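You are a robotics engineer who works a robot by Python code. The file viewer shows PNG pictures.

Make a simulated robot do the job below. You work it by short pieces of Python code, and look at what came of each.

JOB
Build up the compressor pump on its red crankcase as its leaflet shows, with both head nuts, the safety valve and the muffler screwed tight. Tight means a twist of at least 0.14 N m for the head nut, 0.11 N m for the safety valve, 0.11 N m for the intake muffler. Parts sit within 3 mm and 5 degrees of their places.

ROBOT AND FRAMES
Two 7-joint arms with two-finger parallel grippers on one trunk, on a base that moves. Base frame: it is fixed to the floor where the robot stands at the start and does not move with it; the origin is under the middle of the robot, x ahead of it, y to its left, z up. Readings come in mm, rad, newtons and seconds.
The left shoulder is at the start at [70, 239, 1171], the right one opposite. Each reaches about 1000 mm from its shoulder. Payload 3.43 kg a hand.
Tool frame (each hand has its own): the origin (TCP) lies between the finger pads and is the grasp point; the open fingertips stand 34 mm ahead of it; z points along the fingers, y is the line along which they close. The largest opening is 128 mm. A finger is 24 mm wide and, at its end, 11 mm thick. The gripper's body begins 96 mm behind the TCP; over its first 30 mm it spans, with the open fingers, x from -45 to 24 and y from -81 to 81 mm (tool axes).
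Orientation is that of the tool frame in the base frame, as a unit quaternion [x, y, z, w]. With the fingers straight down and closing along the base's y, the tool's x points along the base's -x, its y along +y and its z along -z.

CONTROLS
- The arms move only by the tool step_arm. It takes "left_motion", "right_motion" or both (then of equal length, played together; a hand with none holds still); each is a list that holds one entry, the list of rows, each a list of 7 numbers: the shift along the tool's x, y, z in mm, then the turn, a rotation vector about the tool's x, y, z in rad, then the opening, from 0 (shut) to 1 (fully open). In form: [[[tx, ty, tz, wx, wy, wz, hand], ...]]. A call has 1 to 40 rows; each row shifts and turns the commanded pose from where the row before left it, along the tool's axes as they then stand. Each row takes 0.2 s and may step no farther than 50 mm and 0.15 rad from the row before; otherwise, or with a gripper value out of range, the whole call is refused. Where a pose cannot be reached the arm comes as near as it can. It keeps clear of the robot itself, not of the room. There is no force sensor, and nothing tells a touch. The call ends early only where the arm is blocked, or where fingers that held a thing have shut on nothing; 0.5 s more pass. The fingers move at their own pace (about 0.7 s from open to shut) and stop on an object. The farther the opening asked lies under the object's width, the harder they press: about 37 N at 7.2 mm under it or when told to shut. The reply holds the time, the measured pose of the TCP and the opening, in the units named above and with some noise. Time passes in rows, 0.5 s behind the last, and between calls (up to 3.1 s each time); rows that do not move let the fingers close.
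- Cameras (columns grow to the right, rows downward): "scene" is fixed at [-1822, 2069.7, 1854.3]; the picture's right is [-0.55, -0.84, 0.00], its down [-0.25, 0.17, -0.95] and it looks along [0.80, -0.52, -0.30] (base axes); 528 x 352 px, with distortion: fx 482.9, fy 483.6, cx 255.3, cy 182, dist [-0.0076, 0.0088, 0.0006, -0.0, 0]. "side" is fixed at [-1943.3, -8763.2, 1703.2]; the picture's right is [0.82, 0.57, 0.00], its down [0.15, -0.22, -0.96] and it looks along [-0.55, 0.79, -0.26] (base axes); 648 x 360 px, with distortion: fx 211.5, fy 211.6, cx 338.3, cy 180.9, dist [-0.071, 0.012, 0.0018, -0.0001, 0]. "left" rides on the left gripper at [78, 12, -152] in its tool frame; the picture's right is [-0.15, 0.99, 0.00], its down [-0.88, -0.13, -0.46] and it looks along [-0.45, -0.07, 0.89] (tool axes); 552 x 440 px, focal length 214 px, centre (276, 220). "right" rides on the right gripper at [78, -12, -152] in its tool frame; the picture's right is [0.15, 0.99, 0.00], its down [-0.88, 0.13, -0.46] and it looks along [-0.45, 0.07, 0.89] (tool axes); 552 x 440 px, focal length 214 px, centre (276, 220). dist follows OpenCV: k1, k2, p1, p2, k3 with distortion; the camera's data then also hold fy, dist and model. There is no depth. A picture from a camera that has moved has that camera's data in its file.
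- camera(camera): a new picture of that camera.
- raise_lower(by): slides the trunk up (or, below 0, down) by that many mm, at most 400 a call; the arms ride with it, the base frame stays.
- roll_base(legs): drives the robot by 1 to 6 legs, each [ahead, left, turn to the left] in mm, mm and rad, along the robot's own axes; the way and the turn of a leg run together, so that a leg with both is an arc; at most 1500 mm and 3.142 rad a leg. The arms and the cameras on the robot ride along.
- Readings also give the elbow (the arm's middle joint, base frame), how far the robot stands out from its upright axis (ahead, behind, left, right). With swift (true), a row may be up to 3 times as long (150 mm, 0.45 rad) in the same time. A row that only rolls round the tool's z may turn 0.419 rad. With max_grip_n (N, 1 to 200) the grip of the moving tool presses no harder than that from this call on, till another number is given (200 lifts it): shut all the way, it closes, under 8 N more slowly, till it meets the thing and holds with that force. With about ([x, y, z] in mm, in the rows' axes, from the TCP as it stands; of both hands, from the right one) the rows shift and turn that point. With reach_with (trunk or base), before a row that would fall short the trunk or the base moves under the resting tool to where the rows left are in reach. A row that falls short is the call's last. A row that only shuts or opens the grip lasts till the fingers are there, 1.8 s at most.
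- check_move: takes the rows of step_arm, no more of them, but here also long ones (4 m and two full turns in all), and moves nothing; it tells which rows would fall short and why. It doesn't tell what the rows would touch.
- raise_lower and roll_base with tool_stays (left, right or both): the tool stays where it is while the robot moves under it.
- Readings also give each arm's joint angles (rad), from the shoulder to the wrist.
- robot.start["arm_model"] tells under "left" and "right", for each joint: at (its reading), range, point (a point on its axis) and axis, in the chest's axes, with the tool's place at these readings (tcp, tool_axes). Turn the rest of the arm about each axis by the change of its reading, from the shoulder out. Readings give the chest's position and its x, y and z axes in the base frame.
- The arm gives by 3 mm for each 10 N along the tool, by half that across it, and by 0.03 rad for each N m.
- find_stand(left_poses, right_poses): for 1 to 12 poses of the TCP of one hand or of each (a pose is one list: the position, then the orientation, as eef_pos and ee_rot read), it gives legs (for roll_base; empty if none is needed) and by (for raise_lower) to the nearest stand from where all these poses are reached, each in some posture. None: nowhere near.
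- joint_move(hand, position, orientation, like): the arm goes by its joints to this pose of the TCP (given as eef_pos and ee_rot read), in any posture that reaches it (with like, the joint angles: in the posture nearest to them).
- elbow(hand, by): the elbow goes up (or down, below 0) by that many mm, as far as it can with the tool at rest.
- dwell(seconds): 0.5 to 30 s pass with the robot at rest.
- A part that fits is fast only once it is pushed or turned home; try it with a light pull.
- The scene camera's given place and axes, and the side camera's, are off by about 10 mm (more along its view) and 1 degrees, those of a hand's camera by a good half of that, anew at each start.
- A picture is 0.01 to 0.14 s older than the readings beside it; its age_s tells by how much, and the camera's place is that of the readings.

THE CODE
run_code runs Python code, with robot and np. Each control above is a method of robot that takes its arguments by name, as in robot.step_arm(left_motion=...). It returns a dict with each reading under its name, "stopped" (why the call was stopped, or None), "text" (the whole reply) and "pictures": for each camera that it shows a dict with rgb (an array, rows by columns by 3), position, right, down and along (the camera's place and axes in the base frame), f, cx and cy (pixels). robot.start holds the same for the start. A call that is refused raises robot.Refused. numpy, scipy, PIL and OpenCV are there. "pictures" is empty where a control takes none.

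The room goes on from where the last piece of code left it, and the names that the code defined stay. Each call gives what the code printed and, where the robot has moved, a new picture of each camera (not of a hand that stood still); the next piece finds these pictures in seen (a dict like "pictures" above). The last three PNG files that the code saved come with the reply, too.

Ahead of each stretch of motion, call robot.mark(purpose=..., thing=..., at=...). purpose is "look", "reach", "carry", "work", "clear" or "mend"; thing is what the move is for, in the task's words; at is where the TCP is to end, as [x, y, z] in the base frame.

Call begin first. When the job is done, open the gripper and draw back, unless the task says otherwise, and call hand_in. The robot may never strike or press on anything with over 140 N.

Request:
begin()

```text
The code runs in /workdir/runs/start0.
time: 0.0
left_eef_pos: [341.3, 494.4, 1185.6]
left_ee_rot: [0.001, 1.0, 0.0, -0.001]
left_opening: 127.8
left_joint angles: [0.363, 2.101, -0.012, 2.093, 2.19, -1.634, 0.438]
left_elbow: [23.3, 609.6, 1383.2]
right_eef_pos: [360.7, 31.5, 1232.4]
right_ee_rot: [0.0, 1.0, -0.001, 0.0]
right_opening: 128.0
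right_joint angles: [1.864, 0.079, -0.967, 1.934, -1.028, 2.009, -1.072]
right_elbow: [476.0, -246.8, 1313.7]
trunk travel left (down, up): [-651.0, 289.0]
robot x, y, heading: [2.1, 4.1, 0.0]
stands out: [560.0, 299.0, 698.0, 325.0]
chest position: [2.6, 2.0, 1169.9]
chest axes: [[1.0, 0.0, -0.0026], [0.0, 1.0, -0.002], [0.0026, 0.002, 1.0]]
at 0 s; pictures: scene, right, left, side
```

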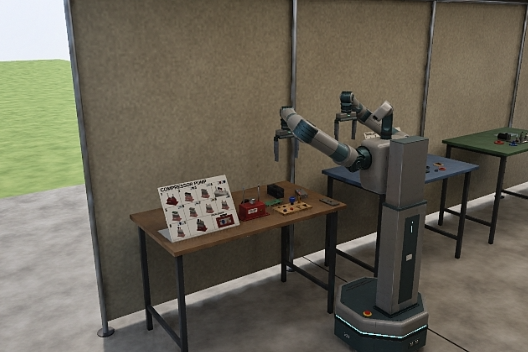

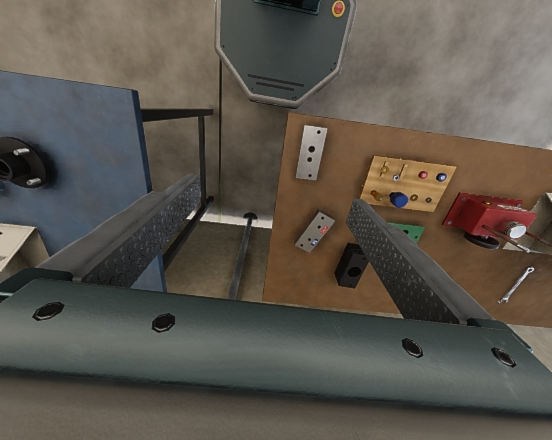

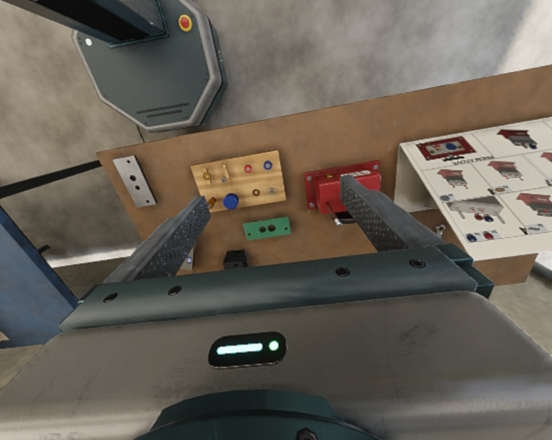

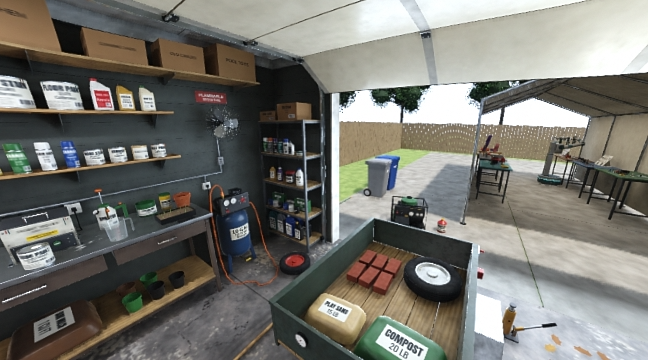

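```python
import os, cv2, json
from PIL import Image
print(os.getcwd(), os.listdir('.'))
S=robot.start
for k,v in S.items():
    if k not in('pictures','text'): print(k,v)
for k,p in S['pictures'].items():
    print(k,{a:(b if a!='rgb' else b.shape) for a,b in p.items()})
def crop(p,box,s,name):
    im=Image.fromarray(np.asarray(p['rgb'] if isinstance(p,dict) else p).astype(np.uint8)).crop(box)
    im=im.resize((int(im.width*s),int(im.height*s)),Image.LANCZOS); im.save(name)
crop(S['pictures']['scene'],(120,160,360,270),6,'a.png')
crop(S['pictures']['right'],(270,100,552,330),5,'b.png')
crop(S['pictures']['left'],(290,100,552,280),5,'c.png')
```

```text
/workdir/runs/start0 ['now.json', '.link', '.new', '.mark', '.shown', 'printed.txt', 'pics']
stopped None
time 0.0
left_eef_pos [341.3, 494.4, 1185.6]
left_ee_rot [0.001, 1.0, 0.0, -0.001]
left_opening 127.8
left_joint angles [0.363, 2.101, -0.012, 2.093, 2.19, -1.634, 0.438]
left_elbow [23.3, 609.6, 1383.2]
right_eef_pos [360.7, 31.5, 1232.4]
right_ee_rot [0.0, 1.0, -0.001, 0.0]
right_opening 128.0
right_joint angles [1.864, 0.079, -0.967, 1.934, -1.028, 2.009, -1.072]
right_elbow [476.0, -246.8, 1313.7]
trunk travel left (down, up) [-651.0, 289.0]
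robot x, y, heading [2.1, 4.1, 0.0]
stands out [560.0, 299.0, 698.0, 325.0]
chest position [2.6, 2.0, 1169.9]
chest axes [[1.0, 0.0, -0.0026], [0.0, 1.0, -0.002], [0.0026, 0.002, 1.0]]
arm_model {'left': {'at': [0.36268, 2.10085, -0.01292, 2.09195, 2.19091, -1.6331, 0.4386], 'range': [[-1.15192, 2.96706], [-0.40143, 2.56563], [-2.56563, 2.56563], [0.03491, 2.51327], [-2.86234, 2.86234], [-2.00713, 2.00713], [-3.00197, 3.00197]], 'point': [[66.9, 161.0, 0.9], [66.9, 237.1, 1.0], [43.7, 347.9, 61.9], [20.1, 606.5, 215.4], [127.6, 585.3, 241.4], [334.3, 488.3, 256.2], [334.6, 488.4, 201.2]], 'axis': [[0.0, -1.0, -0.002], [0.934, -0.0007, 0.3572], [0.1806, -0.8618, -0.474], [0.2961, 0.5072, -0.8093], [-0.9033, 0.4241, -0.0648], [-0.4247, -0.9053, -0.0047], [-0.0043, -0.0032, 1.0]], 'slides': [False, False, False, False, False, False, False], 'tcp': [335.3, 489.0, 20.2], 'tool_axes': [[-1.0, 0.0001, -0.0043], [0.0001, 1.0, 0.0032], [0.0043, 0.0032, -1.0]]}, 'right': {'at': [1.86436, 0.07941, -0.96639, 1.934, -1.02765, 2.008, -1.07181], 'range': [[-1.15192, 2.96706], [-0.40143, 2.56563], [-2.56563, 2.56563], [0.03491, 2.51327], [-2.86234, 2.86234], [-2.00713, 2.00713], [-3.00197, 3.00197]], 'point': [[66.9, -165.6, 0.2], [66.9, -241.8, 0.1], [189.4, -252.0, 37.4], [472.0, -249.2, 143.1], [453.0, -156.7, 204.2], [353.3, 25.1, 301.2], [353.5, 25.3, 246.2]], 'axis': [[0.0, -1.0, -0.002], [0.292, 0.0019, -0.9564], [0.9534, -0.0799, 0.2909], [-0.2833, -0.568, 0.7727], [-0.4355, 0.7941, 0.424], [-0.8779, -0.4788, -0.005], [0.0041, 0.003, -1.0]], 'slides': [False, False, False, False, False, False, False], 'tcp': [354.3, 25.8, 65.2], 'tool_axes': [[-1.0, -0.0003, -0.0041], [-0.0003, 1.0, 0.003], [0.0041, 0.003, -1.0]]}}
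scene {'position': array([-1822. ,  2069.7,  1854.3]), 'right': array([-0.547 , -0.8372,  0.    ]), 'down': array([-0.2545,  0.1663, -0.9527]), 'along': array([ 0.7975, -0.5211, -0.304 ]), 'f': 482.9, 'cx': 255.3, 'cy': 182.0, 'fy': 483.6, 'dist': array([-0.0076,  0.0088,  0.0006, -0.    ,  0.    ]), 'model': 'radial', 'age_s': 0.017, 'rgb': (352, 528, 3)}
right {'position': array([ 283.9,   21.5, 1386. ]), 'right': array([-0.1476,  0.9891, -0.0015]), 'down': array([0.8805, 0.1322, 0.4551]), 'along': array([ 0.4503,  0.0659, -0.8904]), 'f': 214.1, 'cx': 276.0, 'cy': 220.0, 'age_s': 0.031, 'rgb': (440, 552, 3)}
left {'position': array([ 264. ,  505.1, 1338.5]), 'right': array([ 1.455e-01,  9.893e-01, -2.000e-04]), 'down': array([ 0.881 , -0.1295,  0.4551]), 'along': array([ 0.4501, -0.0664, -0.8905]), 'f': 214.1, 'cx': 276.0, 'cy': 220.0, 'age_s': 0.026, 'rgb': (440, 552, 3)}
side {'position': array([-1943.3, -8763.2,  1703.2]), 'right': array([0.8205, 0.5717, 0.    ]), 'down': array([ 0.1511, -0.2169, -0.9644]), 'along': array([-0.5513,  0.7913, -0.2643]), 'f': 211.5, 'cx': 338.3, 'cy': 180.9, 'fy': 211.6, 'dist': array([-0.071 ,  0.012 ,  0.0018, -0.0001,  0.    ]), 'model': 'radial', 'age_s': 0.03, 'rgb': (360, 648, 3)}
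at 0 s; pictures: a.png, b.png, c.png
```

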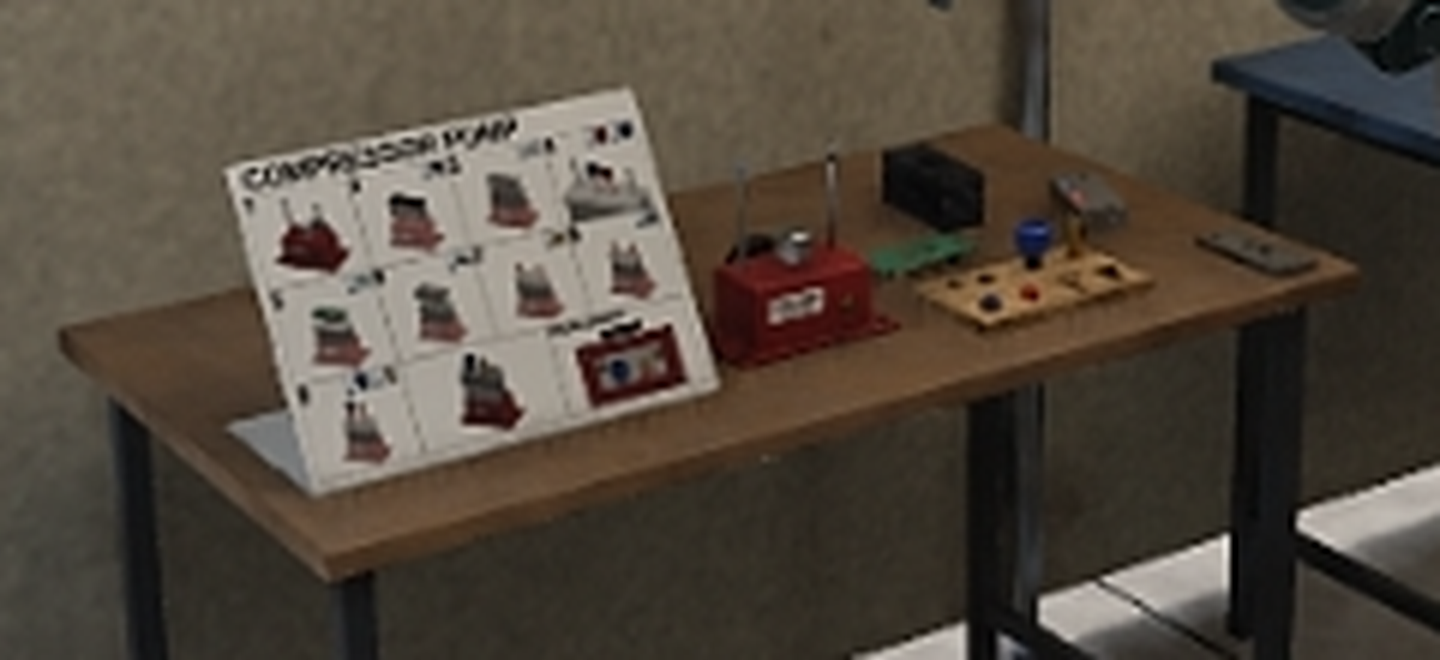

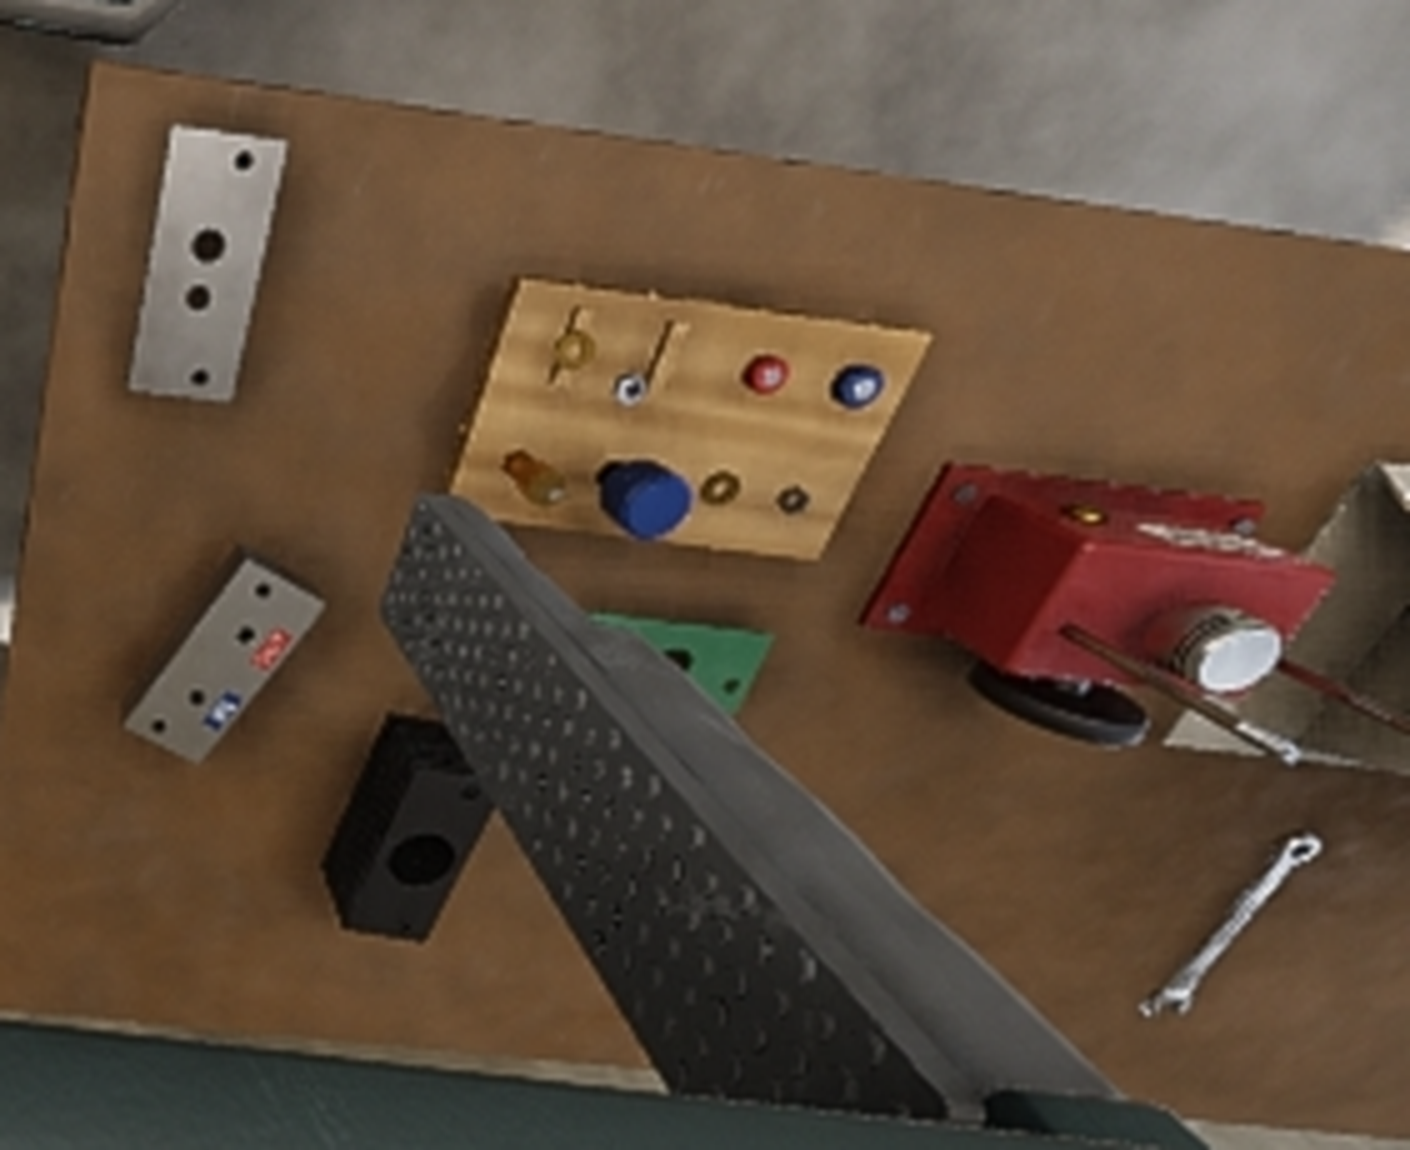

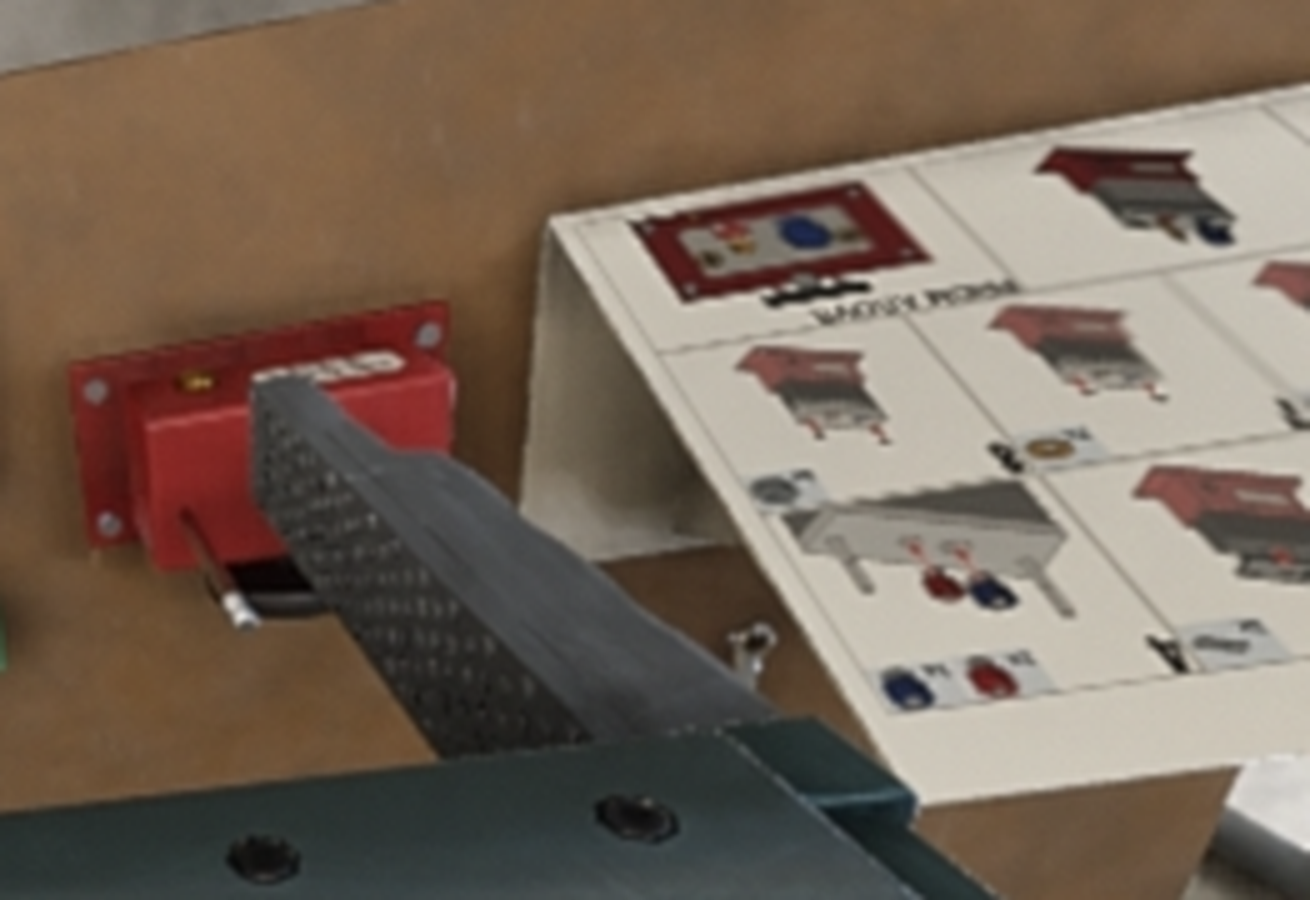

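```python
from scipy.spatial.transform import Rotation as Rot, Slerp
from scipy.optimize import least_squares
np.set_printoptions(precision=2,suppress=True,linewidth=160)
def snap(cam,n=4):
    ps=[];rs=[]
    for i in range(n):
        r=robot.camera(camera=cam); ps.append(r['pictures'][cam]); rs.append(r)
    p=dict(ps[0]); p['rgb']=np.mean([q['rgb'].astype(float) for q in ps],0).round().astype(np.uint8)
    for k in('position','right','down','along'): p[k]=np.mean([q[k] for q in ps],0)
    p['all']=ps; p['r']=[{k:v for k,v in r.items() if k!='pictures'} for r in rs]
    return p
def ray(p,uv):
    x=(uv[0]-p['cx'])/p['f']; y=(uv[1]-p['cy'])/p.get('fy',p['f'])
    if 'dist' in p:
        K=np.array([[p['f'],0,p['cx']],[0,p['fy'],p['cy']],[0,0,1]])
        x,y=cv2.undistortPoints(np.array([[uv]],float),K,np.array(p['dist']))[0,0]
    d=x*p['right']+y*p['down']+p['along']; return np.array(p['position']),d/np.linalg.norm(d)
def proj(p,X):
    d=np.asarray(X,float)-p['position']; z=d@p['along']
    return np.stack([p['cx']+p['f']*(d@p['right'])/z,p['cy']+p.get('fy',p['f'])*(d@p['down'])/z],-1)
def onz(p,uv,z):
    o,d=ray(p,uv); return o+d*(z-o[2])/d[2]
def tri(obs):
    A=np.zeros((3,3));b=np.zeros(3)
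    for p,uv in obs:
        o,d=ray(p,uv);M=np.eye(3)-np.outer(d,d);A+=M;b+=M@o
    X=np.linalg.solve(A,b)
    return X,[np.round(proj(p,X)-uv,1) for p,uv in obs]
L0=snap('left',6);R0=snap('right',6);S0=snap('scene',8)
print(L0['r'][0])
for q in L0['all']: print(q['position'],q['right']*100,q['along']*100)
for q in R0['all']: print(q['position'],q['right']*100,q['along']*100)
crop(L0,(90,130,330,290),6,'a.png')
crop(S0,(150,168,250,248),12,'b.png')
Image.fromarray(L0['rgb']).crop((380,100,552,280)).rotate(180).resize((172*7,180*7),Image.LANCZOS).save('c.png')
```

```text
{'stopped': None, 'text': 'taken', 'taken': ''}
[ 264.   505.1 1338.5] [14.55 98.93 -0.02] [ 45.01  -6.64 -89.05]
[ 264.   505.1 1338.5] [14.55 98.93 -0.02] [ 45.01  -6.64 -89.05]
[ 264.   505.1 1338.5] [14.55 98.93 -0.02] [ 45.01  -6.64 -89.05]
[ 264.   505.1 1338.5] [14.55 98.93 -0.02] [ 45.01  -6.64 -89.05]
[ 264.   505.1 1338.5] [14.55 98.93 -0.02] [ 45.01  -6.64 -89.05]
[ 264.   505.1 1338.5] [14.55 98.93 -0.02] [ 45.01  -6.64 -89.05]
[ 283.9   21.5 1386. ] [-14.76  98.91  -0.15] [ 45.03   6.59 -89.04]
[ 283.9   21.5 1386. ] [-14.76  98.91  -0.15] [ 45.03   6.59 -89.04]
[ 283.9   21.5 1386. ] [-14.76  98.91  -0.15] [ 45.03   6.59 -89.04]
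[ 283.9   21.5 1386. ] [-14.76  98.91  -0.15] [ 45.03   6.59 -89.04]
[ 283.9   21.5 1386. ] [-14.76  98.91  -0.15] [ 45.03   6.59 -89.04]
[ 283.9   21.5 1386. ] [-14.76  98.91  -0.15] [ 45.03   6.59 -89.04]
at 0 s; pictures: a.png, b.png, c.png
```

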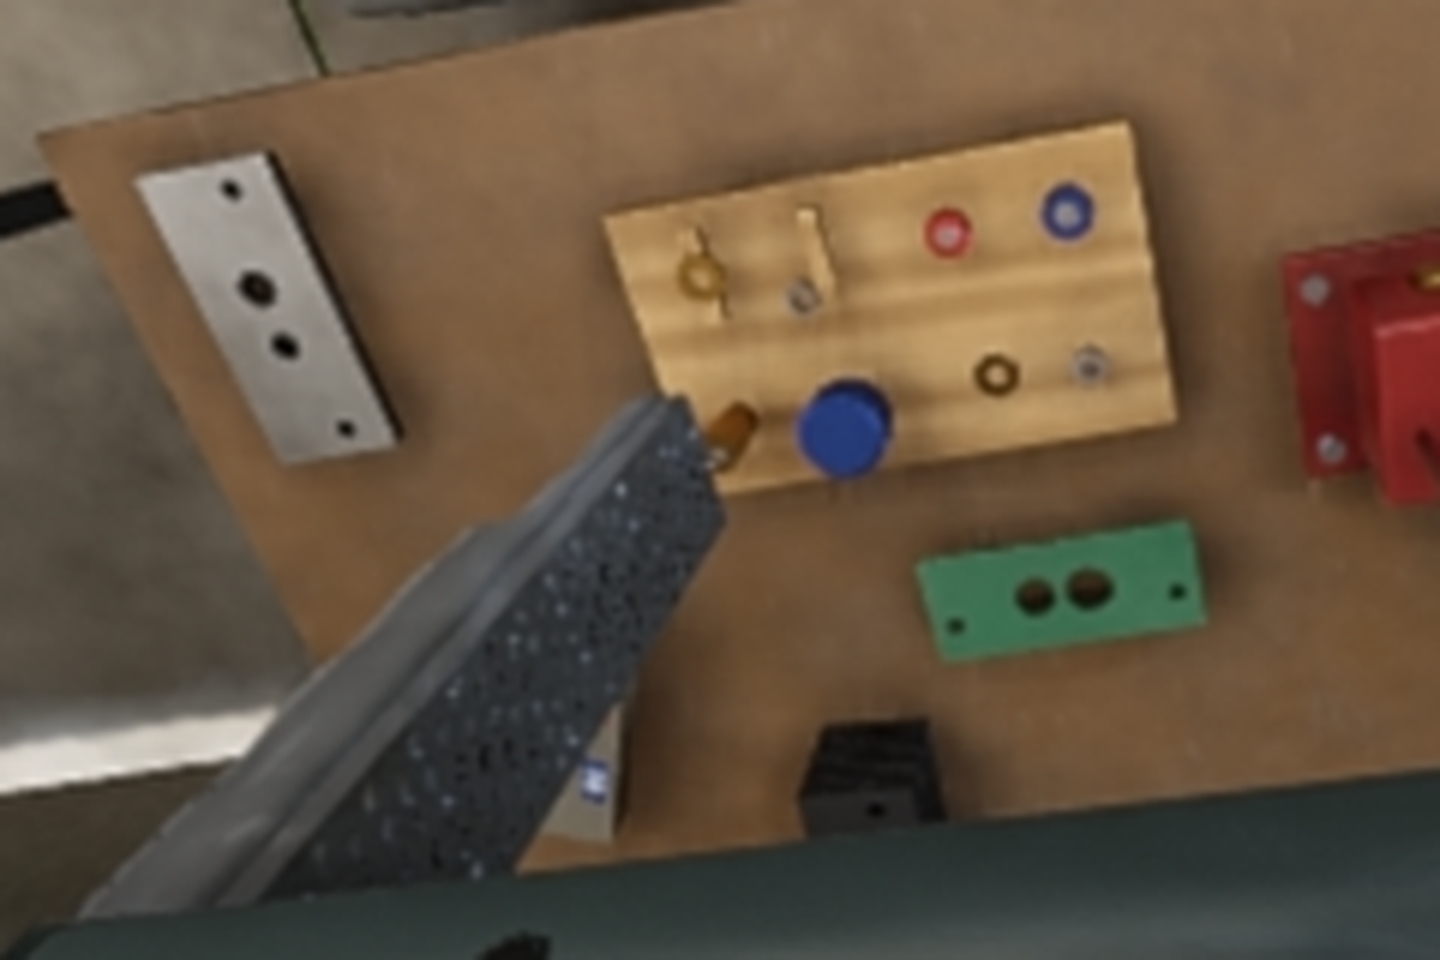

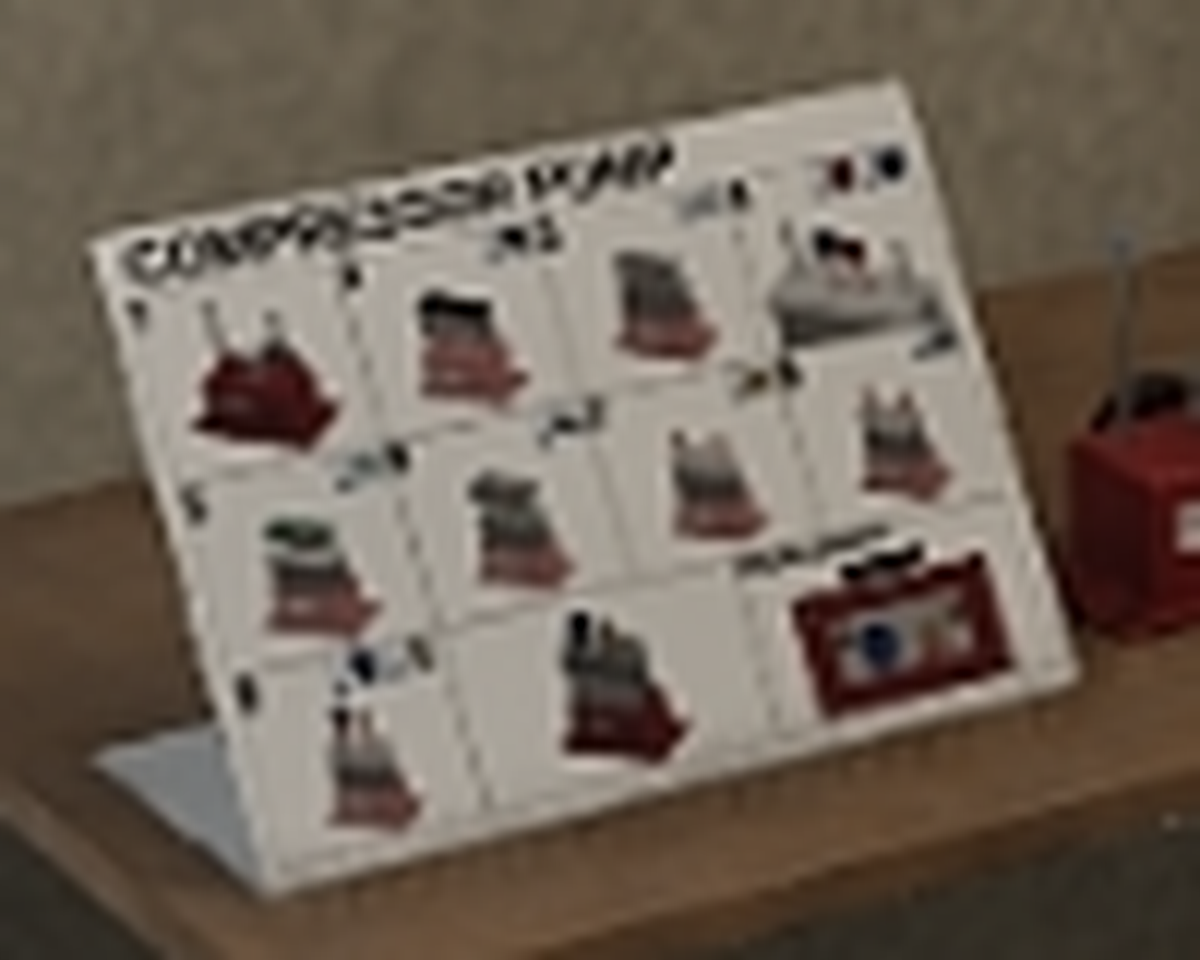

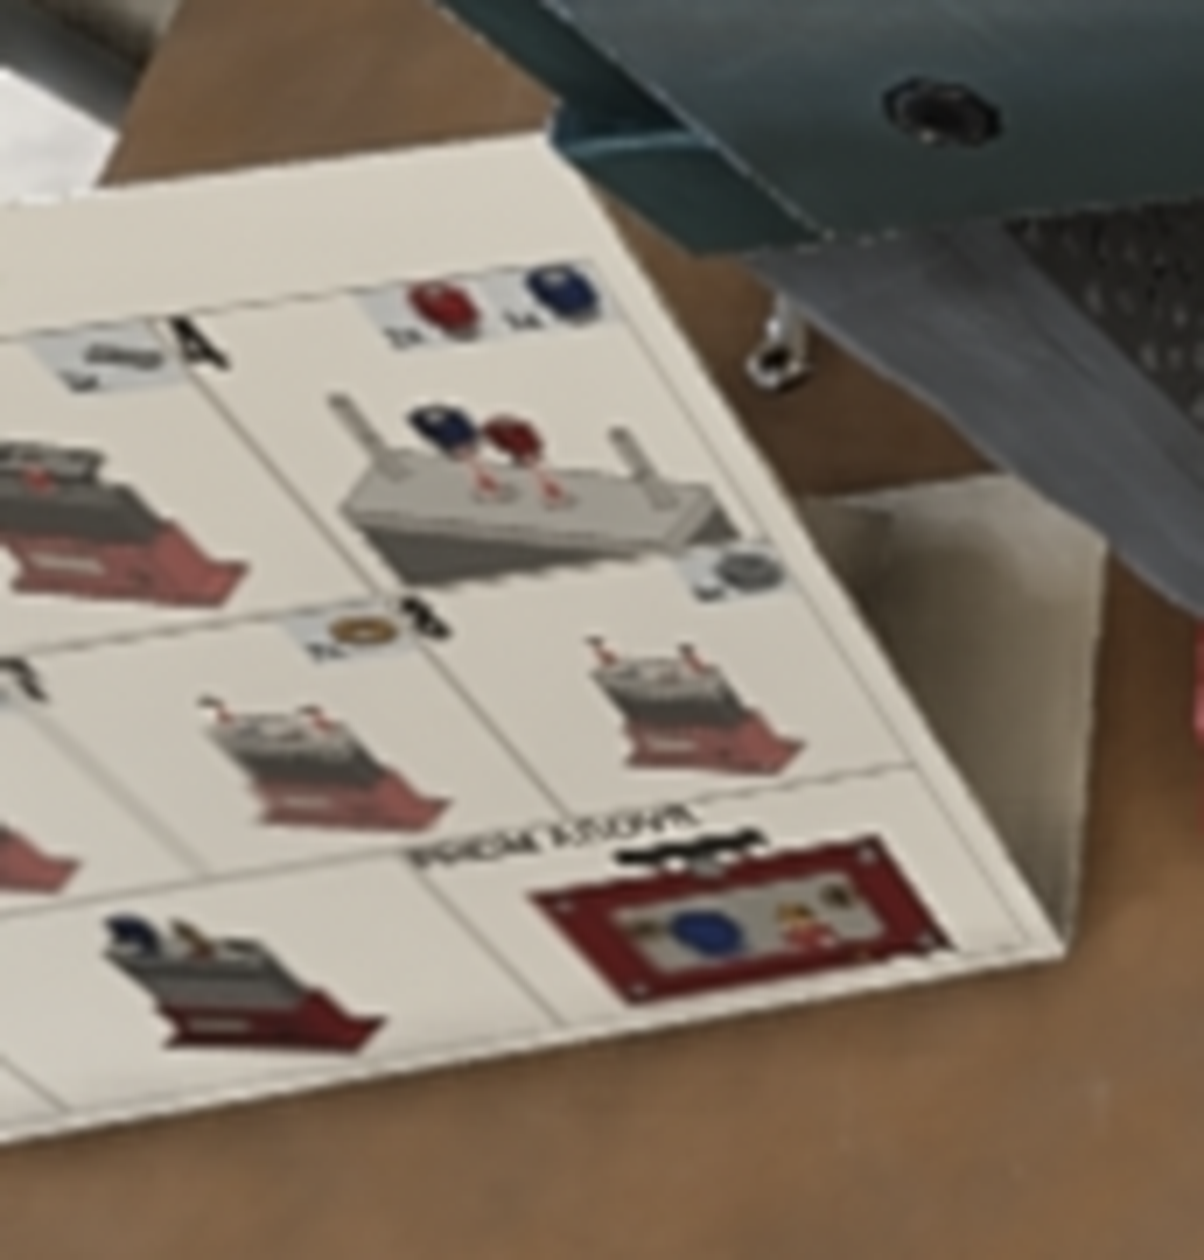

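```python
r=lambda x,y:(R0,np.array([270+x/5,100+y/5])); l=lambda x,y:(L0,np.array([90+x/6,130+y/6])); l2=lambda x,y:(L0,np.array([290+x/5,100+y/5]))
s=lambda x,y:(S0,np.array([120+x/6,160+y/6]))
pts={'tablecorner':[r(93,62),l(37,135)],'vp_h1':[r(244,160),l(231,189)],'vp_big':[r(208,245),l(257,288)],'vp_small':[r(198,297),l(285,345)],'vp_h2':[r(200,377),l(346,428)],
'vp_c1':[r(172,126),l(136,178)],'vp_c2':[r(288,141),l(267,153)],'vp_c3':[r(233,402),l(396,444)],'vp_c4':[r(129,389),l(284,464)],
'tray1':[r(520,279),l(603,217)],'tray2':[r(933,334),l(1129,121)],'tray3':[r(819,560),l(1177,420)],
'washer1':[r(574,349),l(701,276)],'nut1':[r(629,389),l(802,296)],'red':[r(768,375),l(946,234)],'blue':[r(862,387),l(1067,213)],
'washer2':[r(720,488),l(997,374)],'nut2':[r(793,499),l(1090,365)],'muff':[r(655,503),l(842,432)],'sv':[r(555,493),l(714,459)],
'gask_c':[r(775,635),l(1187,520)],'gask_h':[r(731,685),l(1177,592)],'cyl_h':[r(471,793),l(876,810)],'IN':[r(222,711),l(594,780)],'head_c':[r(194,764),l(612,842)],
'bolt1':[r(965,493),l2(95,390)],'bolt2':[r(897,611),l2(109,524)],'bolt3':[r(1244,525),l2(429,335)],'stud_base':[r(1068,630),l2(188,514)],'stud_top':[r(1293,755),l2(246,620)],'cc_top1':[r(1083,543),l2(147,425)],'cc_top2':[r(1008,670),l2(162,570)],
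'leaf_c':[r(1378,464),l2(550,215)],'wrench_ring':[r(1302,850),l2(752,640)]}
P={}
for k,v in pts.items():
    P[k],e=tri(v); print(k,P[k],e)
zt=P['tablecorner'][2]
for q in [(1358,268),(330,562),(60,332),(1000,124),(315,495),(718,388)]: print(q,onz(*s(*q),zt))
print(tri([s(630,88),l2(918,806)]))
```

```text
tablecorner [286.96  52.29 792.21] [array([-0.2,  1.6]), array([-0.8, -1.5])]
vp_h1 [318.14 133.63 809.58] [array([-0.2,  1.2]), array([-0.5, -1.2])]
vp_big [359.72 125.06 808.47] [array([-0.1,  0.7]), array([-0.3, -0.7])]
vp_small [385.76 125.7  808.31] [array([-0. ,  0.4]), array([-0.1, -0.4])]
vp_h2 [426.71 136.   808.79] [array([0. , 0.1]), array([-0. , -0.1])]
vp_c1 [308.51  95.21 806.48] [array([-0.2,  1.3]), array([-0.6, -1.2])]
vp_c2 [306.69 153.45 808.23] [array([-0.2,  1.3]), array([-0.6, -1.3])]
vp_c3 [436.75 156.5  811.29] [array([ 0., -0.]), array([0., 0.])]
vp_c4 [439.9   99.21 806.16] [array([-0. ,  0.1]), array([-0. , -0.2])]
tray1 [350.35 284.61 821.93] [array([-0.1,  0.5]), array([-0.2, -0.6])]
tray2 [343.22 498.2  833.93] [array([-0. ,  0.2]), array([-0. , -0.3])]
tray3 [469.32 501.27 833.23] [array([ 0.1, -0.8]), array([0.2, 0.8])]
washer1 [377.99 320.06 831.87] [array([-0. ,  0.1]), array([-0. , -0.2])]
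nut1 [393.27 357.53 830.22] [array([ 0.1, -0.2]), array([0.1, 0.2])]
red [374.79 421.6  837.49] [array([0., 0.]), array([-0., -0.])]
blue [372.87 469.93 841.16] [array([0., 0.]), array([-0., -0.])]
washer2 [438.28 429.43 830.02] [array([ 0.1, -0.5]), array([0.1, 0.5])]
nut2 [437.78 468.75 834.68] [array([ 0.1, -0.2]), array([0.1, 0.3])]
muff [439.71 370.55 869.83] [array([ 0.1, -0.6]), array([0.1, 0.6])]
sv [442.77 317.56 869.99] [array([ 0.1, -0.3]), array([0.1, 0.3])]
gask_c [518.49 499.82 831.64] [array([ 0.1, -1.1]), array([0.2, 1.1])]
gask_h [555.55 490.9  829.56] [array([ 0.1, -1.2]), array([0.2, 1.2])]
cyl_h [630.86 339.05 866.21] [array([ 0. , -1.5]), array([0.2, 1.6])]
IN [621.39 191.11 826.61] [array([ 0.1, -1.2]), array([0.2, 1.2])]
head_c [665.42 183.87 821.6 ] [array([ 0.1, -1.4]), array([0.2, 1.4])]
bolt1 [420.42 562.88 831.94] [array([ 0.1, -0.5]), array([0.1, 0.6])]
bolt2 [494.21 565.11 829.42] [array([ 0.1, -0.9]), array([0.2, 1. ])]
bolt3 [413.78 717.29 840.11] [array([ 0.1, -0.3]), array([0. , 0.3])]
stud_base [465.21 592.58 896.4 ] [array([ 0.2, -1.2]), array([0.3, 1.4])]
stud_top [ 462.14  590.01 1007.49] [array([ 0. , -2.8]), array([0.7, 3.3])]
cc_top1 [421.27 577.2  891.87] [array([ 0.2, -0.7]), array([0.1, 0.8])]
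cc_top2 [494.1  580.66 891.42] [array([ 0.1, -1.3]), array([0.3, 1.5])]
leaf_c [369.75 768.53 837.15] [array([ 0.4, -0.8]), array([0., 1.])]
wrench_ring [612.29 903.09 837.5 ] [array([-0.2, -1.9]), array([0.7, 2.1])]
(1358, 268) [256.95  25.08 792.21]
(330, 562) [ 207.7  1217.47  792.21]
(60, 332) [ 826.96 1229.81  792.21]
(1000, 124) [865.81  39.97 792.21]
(315, 495) [ 335.08 1174.41  792.21]
(718, 388) [347.79 757.77 792.21]
(array([ 503.21,  768.43, 1063.54]), [array([-1.5, -2.2]), array([-8.8, -8.3])])
at 0 s; pictures: none, as the robot has not moved
```

```python
crop(S0,(270,240,450,352),6,'a.png')
crop(L0,(60,0,240,170),6,'b.png')
for z in (0,100,200,250):
    print(z,onz(R0,(253,101),z),onz(R0,(297,108),z),onz(L0,(147,131),z),onz(L0,(195,125),z))
print(tri([(R0,np.array((297,107))),(L0,np.array((188,123)))]))
for q in [(331,312),(284,281),(150,328)]: print(q,onz(S0,q,0))
def Rdown(psi):
    c,s_=np.cos(np.radians(psi)),np.sin(np.radians(psi))
    x=np.array([c,s_,0]);z=np.array([0,0,-1.]);return np.stack([x,np.cross(z,x),z],1)
def pose7(p,R): return list(map(float,p))+list(map(float,Rot.from_matrix(R).as_quat()))
poses=[pose7([680,335,880],Rdown(180)),pose7([372,125,850],Rdown(180)),pose7([455,640,1100],Rdown(90)),pose7([455,640,950],Rdown(90)),pose7([545,440,850],Rdown(90)),pose7([600,175,850],Rdown(190)),pose7([455,640,1000],Rdown(270)),pose7([460,700,1020],Rdown(0)),pose7([375,470,870],Rdown(180))]
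print(robot.find_stand(right_poses=poses))
print(robot.find_stand(left_poses=poses))
```

```text
0 [ 255.73 -116.51    0.  ] [253.46 136.64   0.  ] [ 259.3  -249.53    0.  ] [269.07  35.53   0.  ]
100 [ 257.76 -106.55  100.  ] [255.66 128.33 100.  ] [ 259.65 -193.15  100.  ] [268.69  70.61 100.  ]
200 [259.79 -96.6  200.  ] [257.86 120.03 200.  ] [ 260.   -136.77  200.  ] [268.31 105.7  200.  ]
250 [260.81 -91.62 250.  ] [258.95 115.87 250.  ] [ 260.18 -108.58  250.  ] [268.12 123.24 250.  ]
(array([255.82, 111.26, 296.17]), [array([ 0. , -0.1]), array([0., 0.])])
(331, 312) [307.63  58.01   0.  ]
(284, 281) [827.01  74.95   0.  ]
(150, 328) [ 810.42 1166.43    0.  ]
{'stopped': None, 'text': 'legs: [[0.0, 450.0, 0.0]]\nby: 0.0', 'legs': [[0.0, 450.0, 0.0]], 'by': 0.0, 'pictures': {}}
{'stopped': None, 'text': 'legs: []\nby: 0.0', 'legs': [], 'by': 0.0, 'pictures': {}}
at 0 s; pictures: scene, side, a.png, b.png
```

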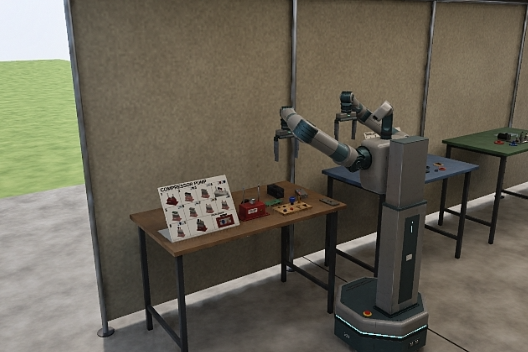

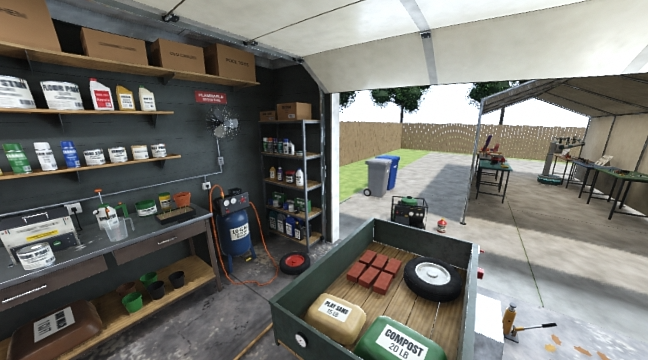

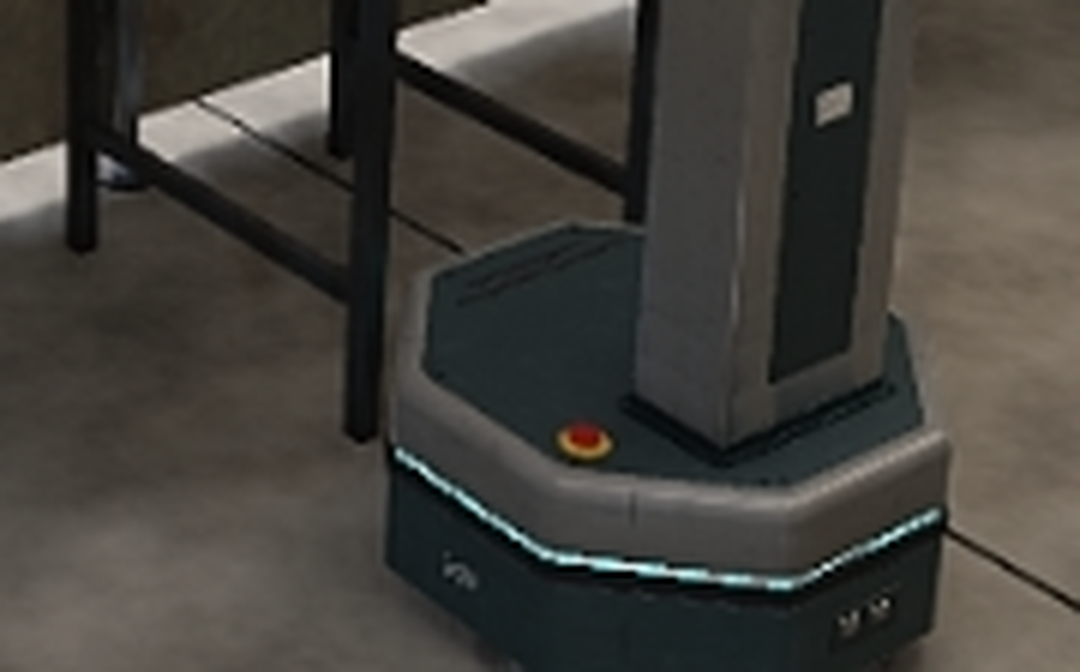

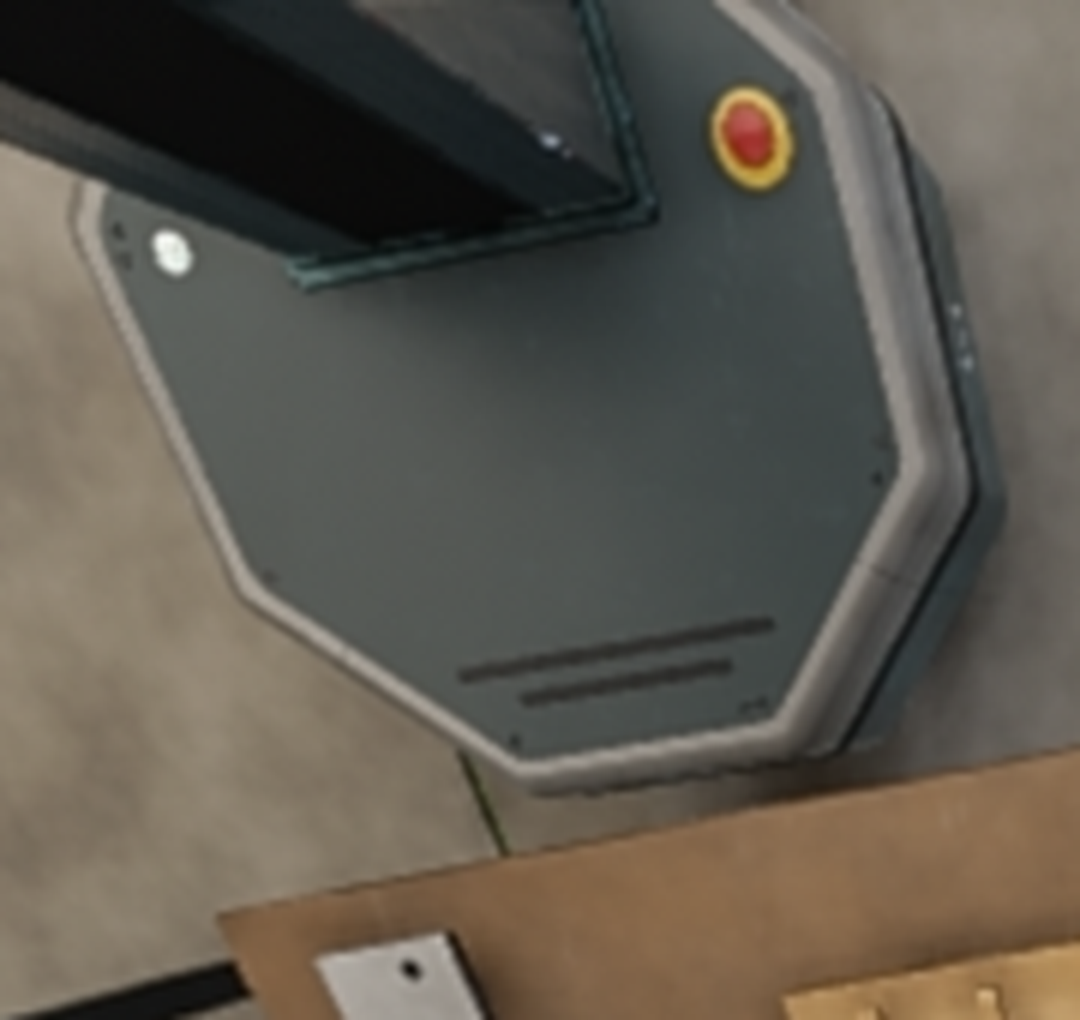

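```python
AM=S['arm_model']
def fk(h,q,chest=np.zeros(3),allp=False):
    m=AM[h];R=np.eye(3);t=np.zeros(3);ps=[]
    for i in range(7):
        a=np.array(m['axis'][i]);a/=np.linalg.norm(a);p=np.array(m['point'][i])
        ps.append(R@p+t+chest)
        Ri=cv2.Rodrigues(a*(q[i]-m['at'][i]))[0]
        t=t+R@(p-Ri@p);R=R@Ri
    T=R@np.array(m['tcp'])+t+chest;RR=R@np.array(m['tool_axes']).T
    return (T,RR,np.array(ps)) if allp else (T,RR)
def ik(h,p,R,chest,q0):
    rg=np.array(AM[h]['range']);mid=rg.mean(1);hw=(rg[:,1]-rg[:,0])/2
    def f(q):
        T,RR=fk(h,q,chest)
        return np.r_[(T-p),300*Rot.from_matrix(RR@R.T).as_rotvec(),0.5*(q-q0),2*((q-mid)/hw)**4]
    s_=least_squares(f,np.clip(q0,rg[:,0]+1e-3,rg[:,1]-1e-3),bounds=(rg[:,0],rg[:,1]))
    return s_.x,np.linalg.norm(s_.fun[:6])
qR=np.array(S['right_joint angles']);qL=np.array(S['left_joint angles'])
tg=[([680,335,880],180),([680,335,1050],180),([372,125,850],180),([455,640,1100],90),([455,640,950],90),([545,440,850],90),([600,175,850],190),([455,640,1000],270),([455,640,1080],270),([460,700,1040],180),([375,470,870],180)]
for ch in ([0,450,1170],[-40,500,1170],[-30,520,1270]):
    print('chest',ch)
    for p,a in tg:
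        q,e=ik('right',np.array(p),Rdown(a),np.array(ch,float),qR);print(p,a,q,round(e,1),fk('right',q,np.array(ch),True)[2][3])
```

```text
chest [0, 450, 1170]
[680, 335, 880] 180 [ 1.57  0.4  -1.72  1.41 -1.55  1.43 -2.14] 0.0 [ 474.07   71.07 1163.9 ]
[680, 335, 1050] 180 [ 1.86  0.38 -1.76  1.37 -1.29  1.55 -2.18] 0.0 [ 460.38   77.86 1283.25]
[372, 125, 850] 180 [ 1.34  1.22 -1.62  2.47 -1.83  1.47 -1.88] 0.0 [ 239.33 -183.14 1128.32]
[455, 640, 1100] 90 [ 2.04 -0.15 -1.66  1.52 -1.09  1.45  0.04] 0.0 [ 440.45  303.05 1360.03]
[455, 640, 950] 90 [ 1.72 -0.15 -1.69  1.61 -1.42  1.42  0.17] 0.0 [ 480.88  305.87 1230.93]
[545, 440, 850] 90 [ 1.53  0.3  -1.75  1.78 -1.65  1.4  -0.08] 0.0 [ 485.22  112.82 1146.79]
[600, 175, 850] 190 [ 1.5   0.81 -1.7   1.77 -1.65  1.41 -2.35] 0.0 [ 384.93  -79.52 1143.72]
[455, 640, 1000] 270 [ 1.74 -0.15 -1.58  1.6  -1.4   1.54 -2.97] 0.0 [ 479.99  302.72 1241.11]
[455, 640, 1080] 270 [ 1.83 -0.15 -1.47  1.54 -1.31  1.64 -3.  ] 0.0 [ 470.31  303.72 1283.01]
[460, 700, 1040] 180 [ 1.89 -0.29 -1.64  1.36 -1.24  1.48 -1.51] 0.0 [ 448.11  362.56 1294.47]
[375, 470, 870] 180 [ 1.58  0.19 -1.79  2.21 -1.69  1.4  -1.11] 0.0 [ 493.83  159.69 1168.49]
chest [-40, 500, 1170]
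[680, 335, 880] 180 [ 1.55  0.43 -1.7   1.26 -1.54  1.44 -2.31] 0.0 [ 430.45  111.   1159.84]
[680, 335, 1050] 180 [ 1.84  0.4  -1.77  1.21 -1.31  1.58 -2.35] 0.0 [ 420.01  119.07 1273.67]
[372, 125, 850] 180 [ 1.34  1.29 -1.58  2.31 -1.77  1.45 -2.11] 0.0 [ 173.24 -144.23 1134.6 ]
[455, 640, 1100] 90 [ 2.03 -0.04 -1.69  1.54 -1.1   1.46 -0.05] 0.0 [ 410.3   305.59 1358.16]
[455, 640, 950] 90 [ 1.73 -0.03 -1.72  1.64 -1.42  1.41  0.08] 0.0 [ 449.15  305.38 1234.15]
[545, 440, 850] 90 [ 1.52  0.39 -1.73  1.71 -1.64  1.4  -0.24] 0.0 [ 434.95  125.87 1145.35]
[600, 175, 850] 190 [ 1.5   0.82 -1.69  1.59 -1.63  1.41 -2.54] 0.0 [ 340.53  -34.26 1143.1 ]
[455, 640, 1000] 270 [ 1.57 -0.04 -1.39  1.65 -1.57  1.75 -3.  ] 9.3 [ 453.84  306.38 1175.13]
[455, 640, 1080] 270 [ 1.57 -0.09 -1.17  1.6  -1.57  1.97 -3.  ] 10.2 [ 450.79  327.26 1183.33]
[460, 700, 1040] 180 [ 1.88 -0.17 -1.67  1.41 -1.24  1.48 -1.59] 0.0 [ 423.73  364.4  1296.03]
[375, 470, 870] 180 [ 1.58  0.34 -1.78  2.2  -1.69  1.4  -1.27] 0.0 [ 441.08  143.89 1166.04]
chest [-30, 520, 1270]
[680, 335, 880] 180 [ 1.39  0.45 -1.68  1.24 -1.66  1.34 -2.34] 0.0 [ 429.98  121.55 1195.38]
[680, 335, 1050] 180 [ 1.68  0.48 -1.73  1.33 -1.45  1.49 -2.31] 0.0 [ 429.83  108.48 1307.77]
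[372, 125, 850] 180 [ 1.06  1.28 -1.56  2.21 -1.98  1.28 -2.16] 0.0 [ 170.12 -123.37 1195.14]
[455, 640, 1100] 90 [ 1.84  0.01 -1.71  1.71 -1.31  1.41  0.08] 0.0 [ 450.77  305.11 1382.36]
[455, 640, 950] 90 [ 1.52  0.01 -1.75  1.7  -1.64  1.4   0.13] 0.0 [ 464.83  307.07 1244.15]
[545, 440, 850] 90 [ 1.32  0.42 -1.71  1.68 -1.83  1.36 -0.27] 0.0 [ 427.35  132.97 1164.77]
[600, 175, 850] 190 [ 1.32  0.83 -1.68  1.53 -1.73  1.27 -2.58] 0.0 [ 340.33  -15.23 1189.74]
[455, 640, 1000] 270 [ 1.59  0.02 -1.69  1.72 -1.57  1.45 -3.  ] 1.9 [ 465.76  304.22 1275.62]
[455, 640, 1080] 270 [ 1.56  0.01 -1.44  1.72 -1.56  1.71 -3.  ] 2.0 [ 465.74  305.11 1269.5 ]
[460, 700, 1040] 180 [ 1.69 -0.13 -1.7   1.54 -1.44  1.44 -1.49] 0.0 [ 455.17  364.44 1317.36]
[375, 470, 870] 180 [ 1.34  0.39 -1.83  2.17 -1.94  1.41 -1.31] 0.0 [ 432.39  143.06 1170.31]
at 0 s; pictures: none, as the robot has not moved
```

```python
ST=dict(S); LOG=[]; PIC={}
def upd(r):
    global ST
    ST.update({k:v for k,v in r.items() if k not in('pictures',)}); LOG.append({k:v for k,v in r.items() if k!='pictures'})
    if r['stopped']: print('STOPPED',r['stopped'])
    return r
def cur(h='right'): return np.array(ST[h+'_eef_pos'],float),Rot.from_quat(ST[h+'_ee_rot']).as_matrix()
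def shot(name,cam,n=6):
    p=snap(cam,n); p.pop('all'); p['cam']=cam; p['st']=dict(ST); PIC[name]=p; return p
L0.update(cam='left',st=dict(ST));R0.update(cam='right',st=dict(ST));PIC['L0']=L0;PIC['R0']=R0
robot.mark(purpose='reach',thing='cylinder',at=[331,481,1232])
r_=upd(robot.roll_base(legs=[[-30,450,0]]));print(r_['text'])
L1=shot('L1','left');R1=shot('R1','right')
print(L1['position'],R1['position'])
Image.fromarray(L1['rgb']).crop((100,90,470,290)).rotate(180).resize((370*4,200*4),Image.LANCZOS).save('a.png')
crop(R1,(90,90,420,300),4.5,'b.png')
```

```text
time: 3.3
left_eef_pos: [315.8, 939.0, 1186.1]
left_ee_rot: [0.003, 1.0, -0.002, -0.002]
left_opening: 127.8
left_joint angles: [0.363, 2.1, -0.014, 2.091, 2.192, -1.634, 0.438]
left_elbow: [-3.2, 1056.7, 1385.9]
right_eef_pos: [332.4, 477.8, 1233.1]
right_ee_rot: [0.004, 1.0, -0.002, -0.001]
right_opening: 128.0
right_joint angles: [1.864, 0.079, -0.967, 1.932, -1.026, 2.009, -1.073]
right_elbow: [445.1, 200.1, 1310.5]
trunk travel left (down, up): [-651.0, 289.0]
robot x, y, heading: [-31.2, 445.9, -0.008]
stands out: [560.0, 299.0, 699.0, 323.0]
chest position: [-25.9, 449.9, 1170.2]
chest axes: [[1.0, -0.0063, -0.0026], [0.0063, 1.0, -0.0028], [0.0026, 0.0028, 1.0]]
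[ 239.2  952.2 1339.8] [ 254.5  468.1 1387. ]
at 3 s; pictures: scene, right, left, side, a.png, b.png
```

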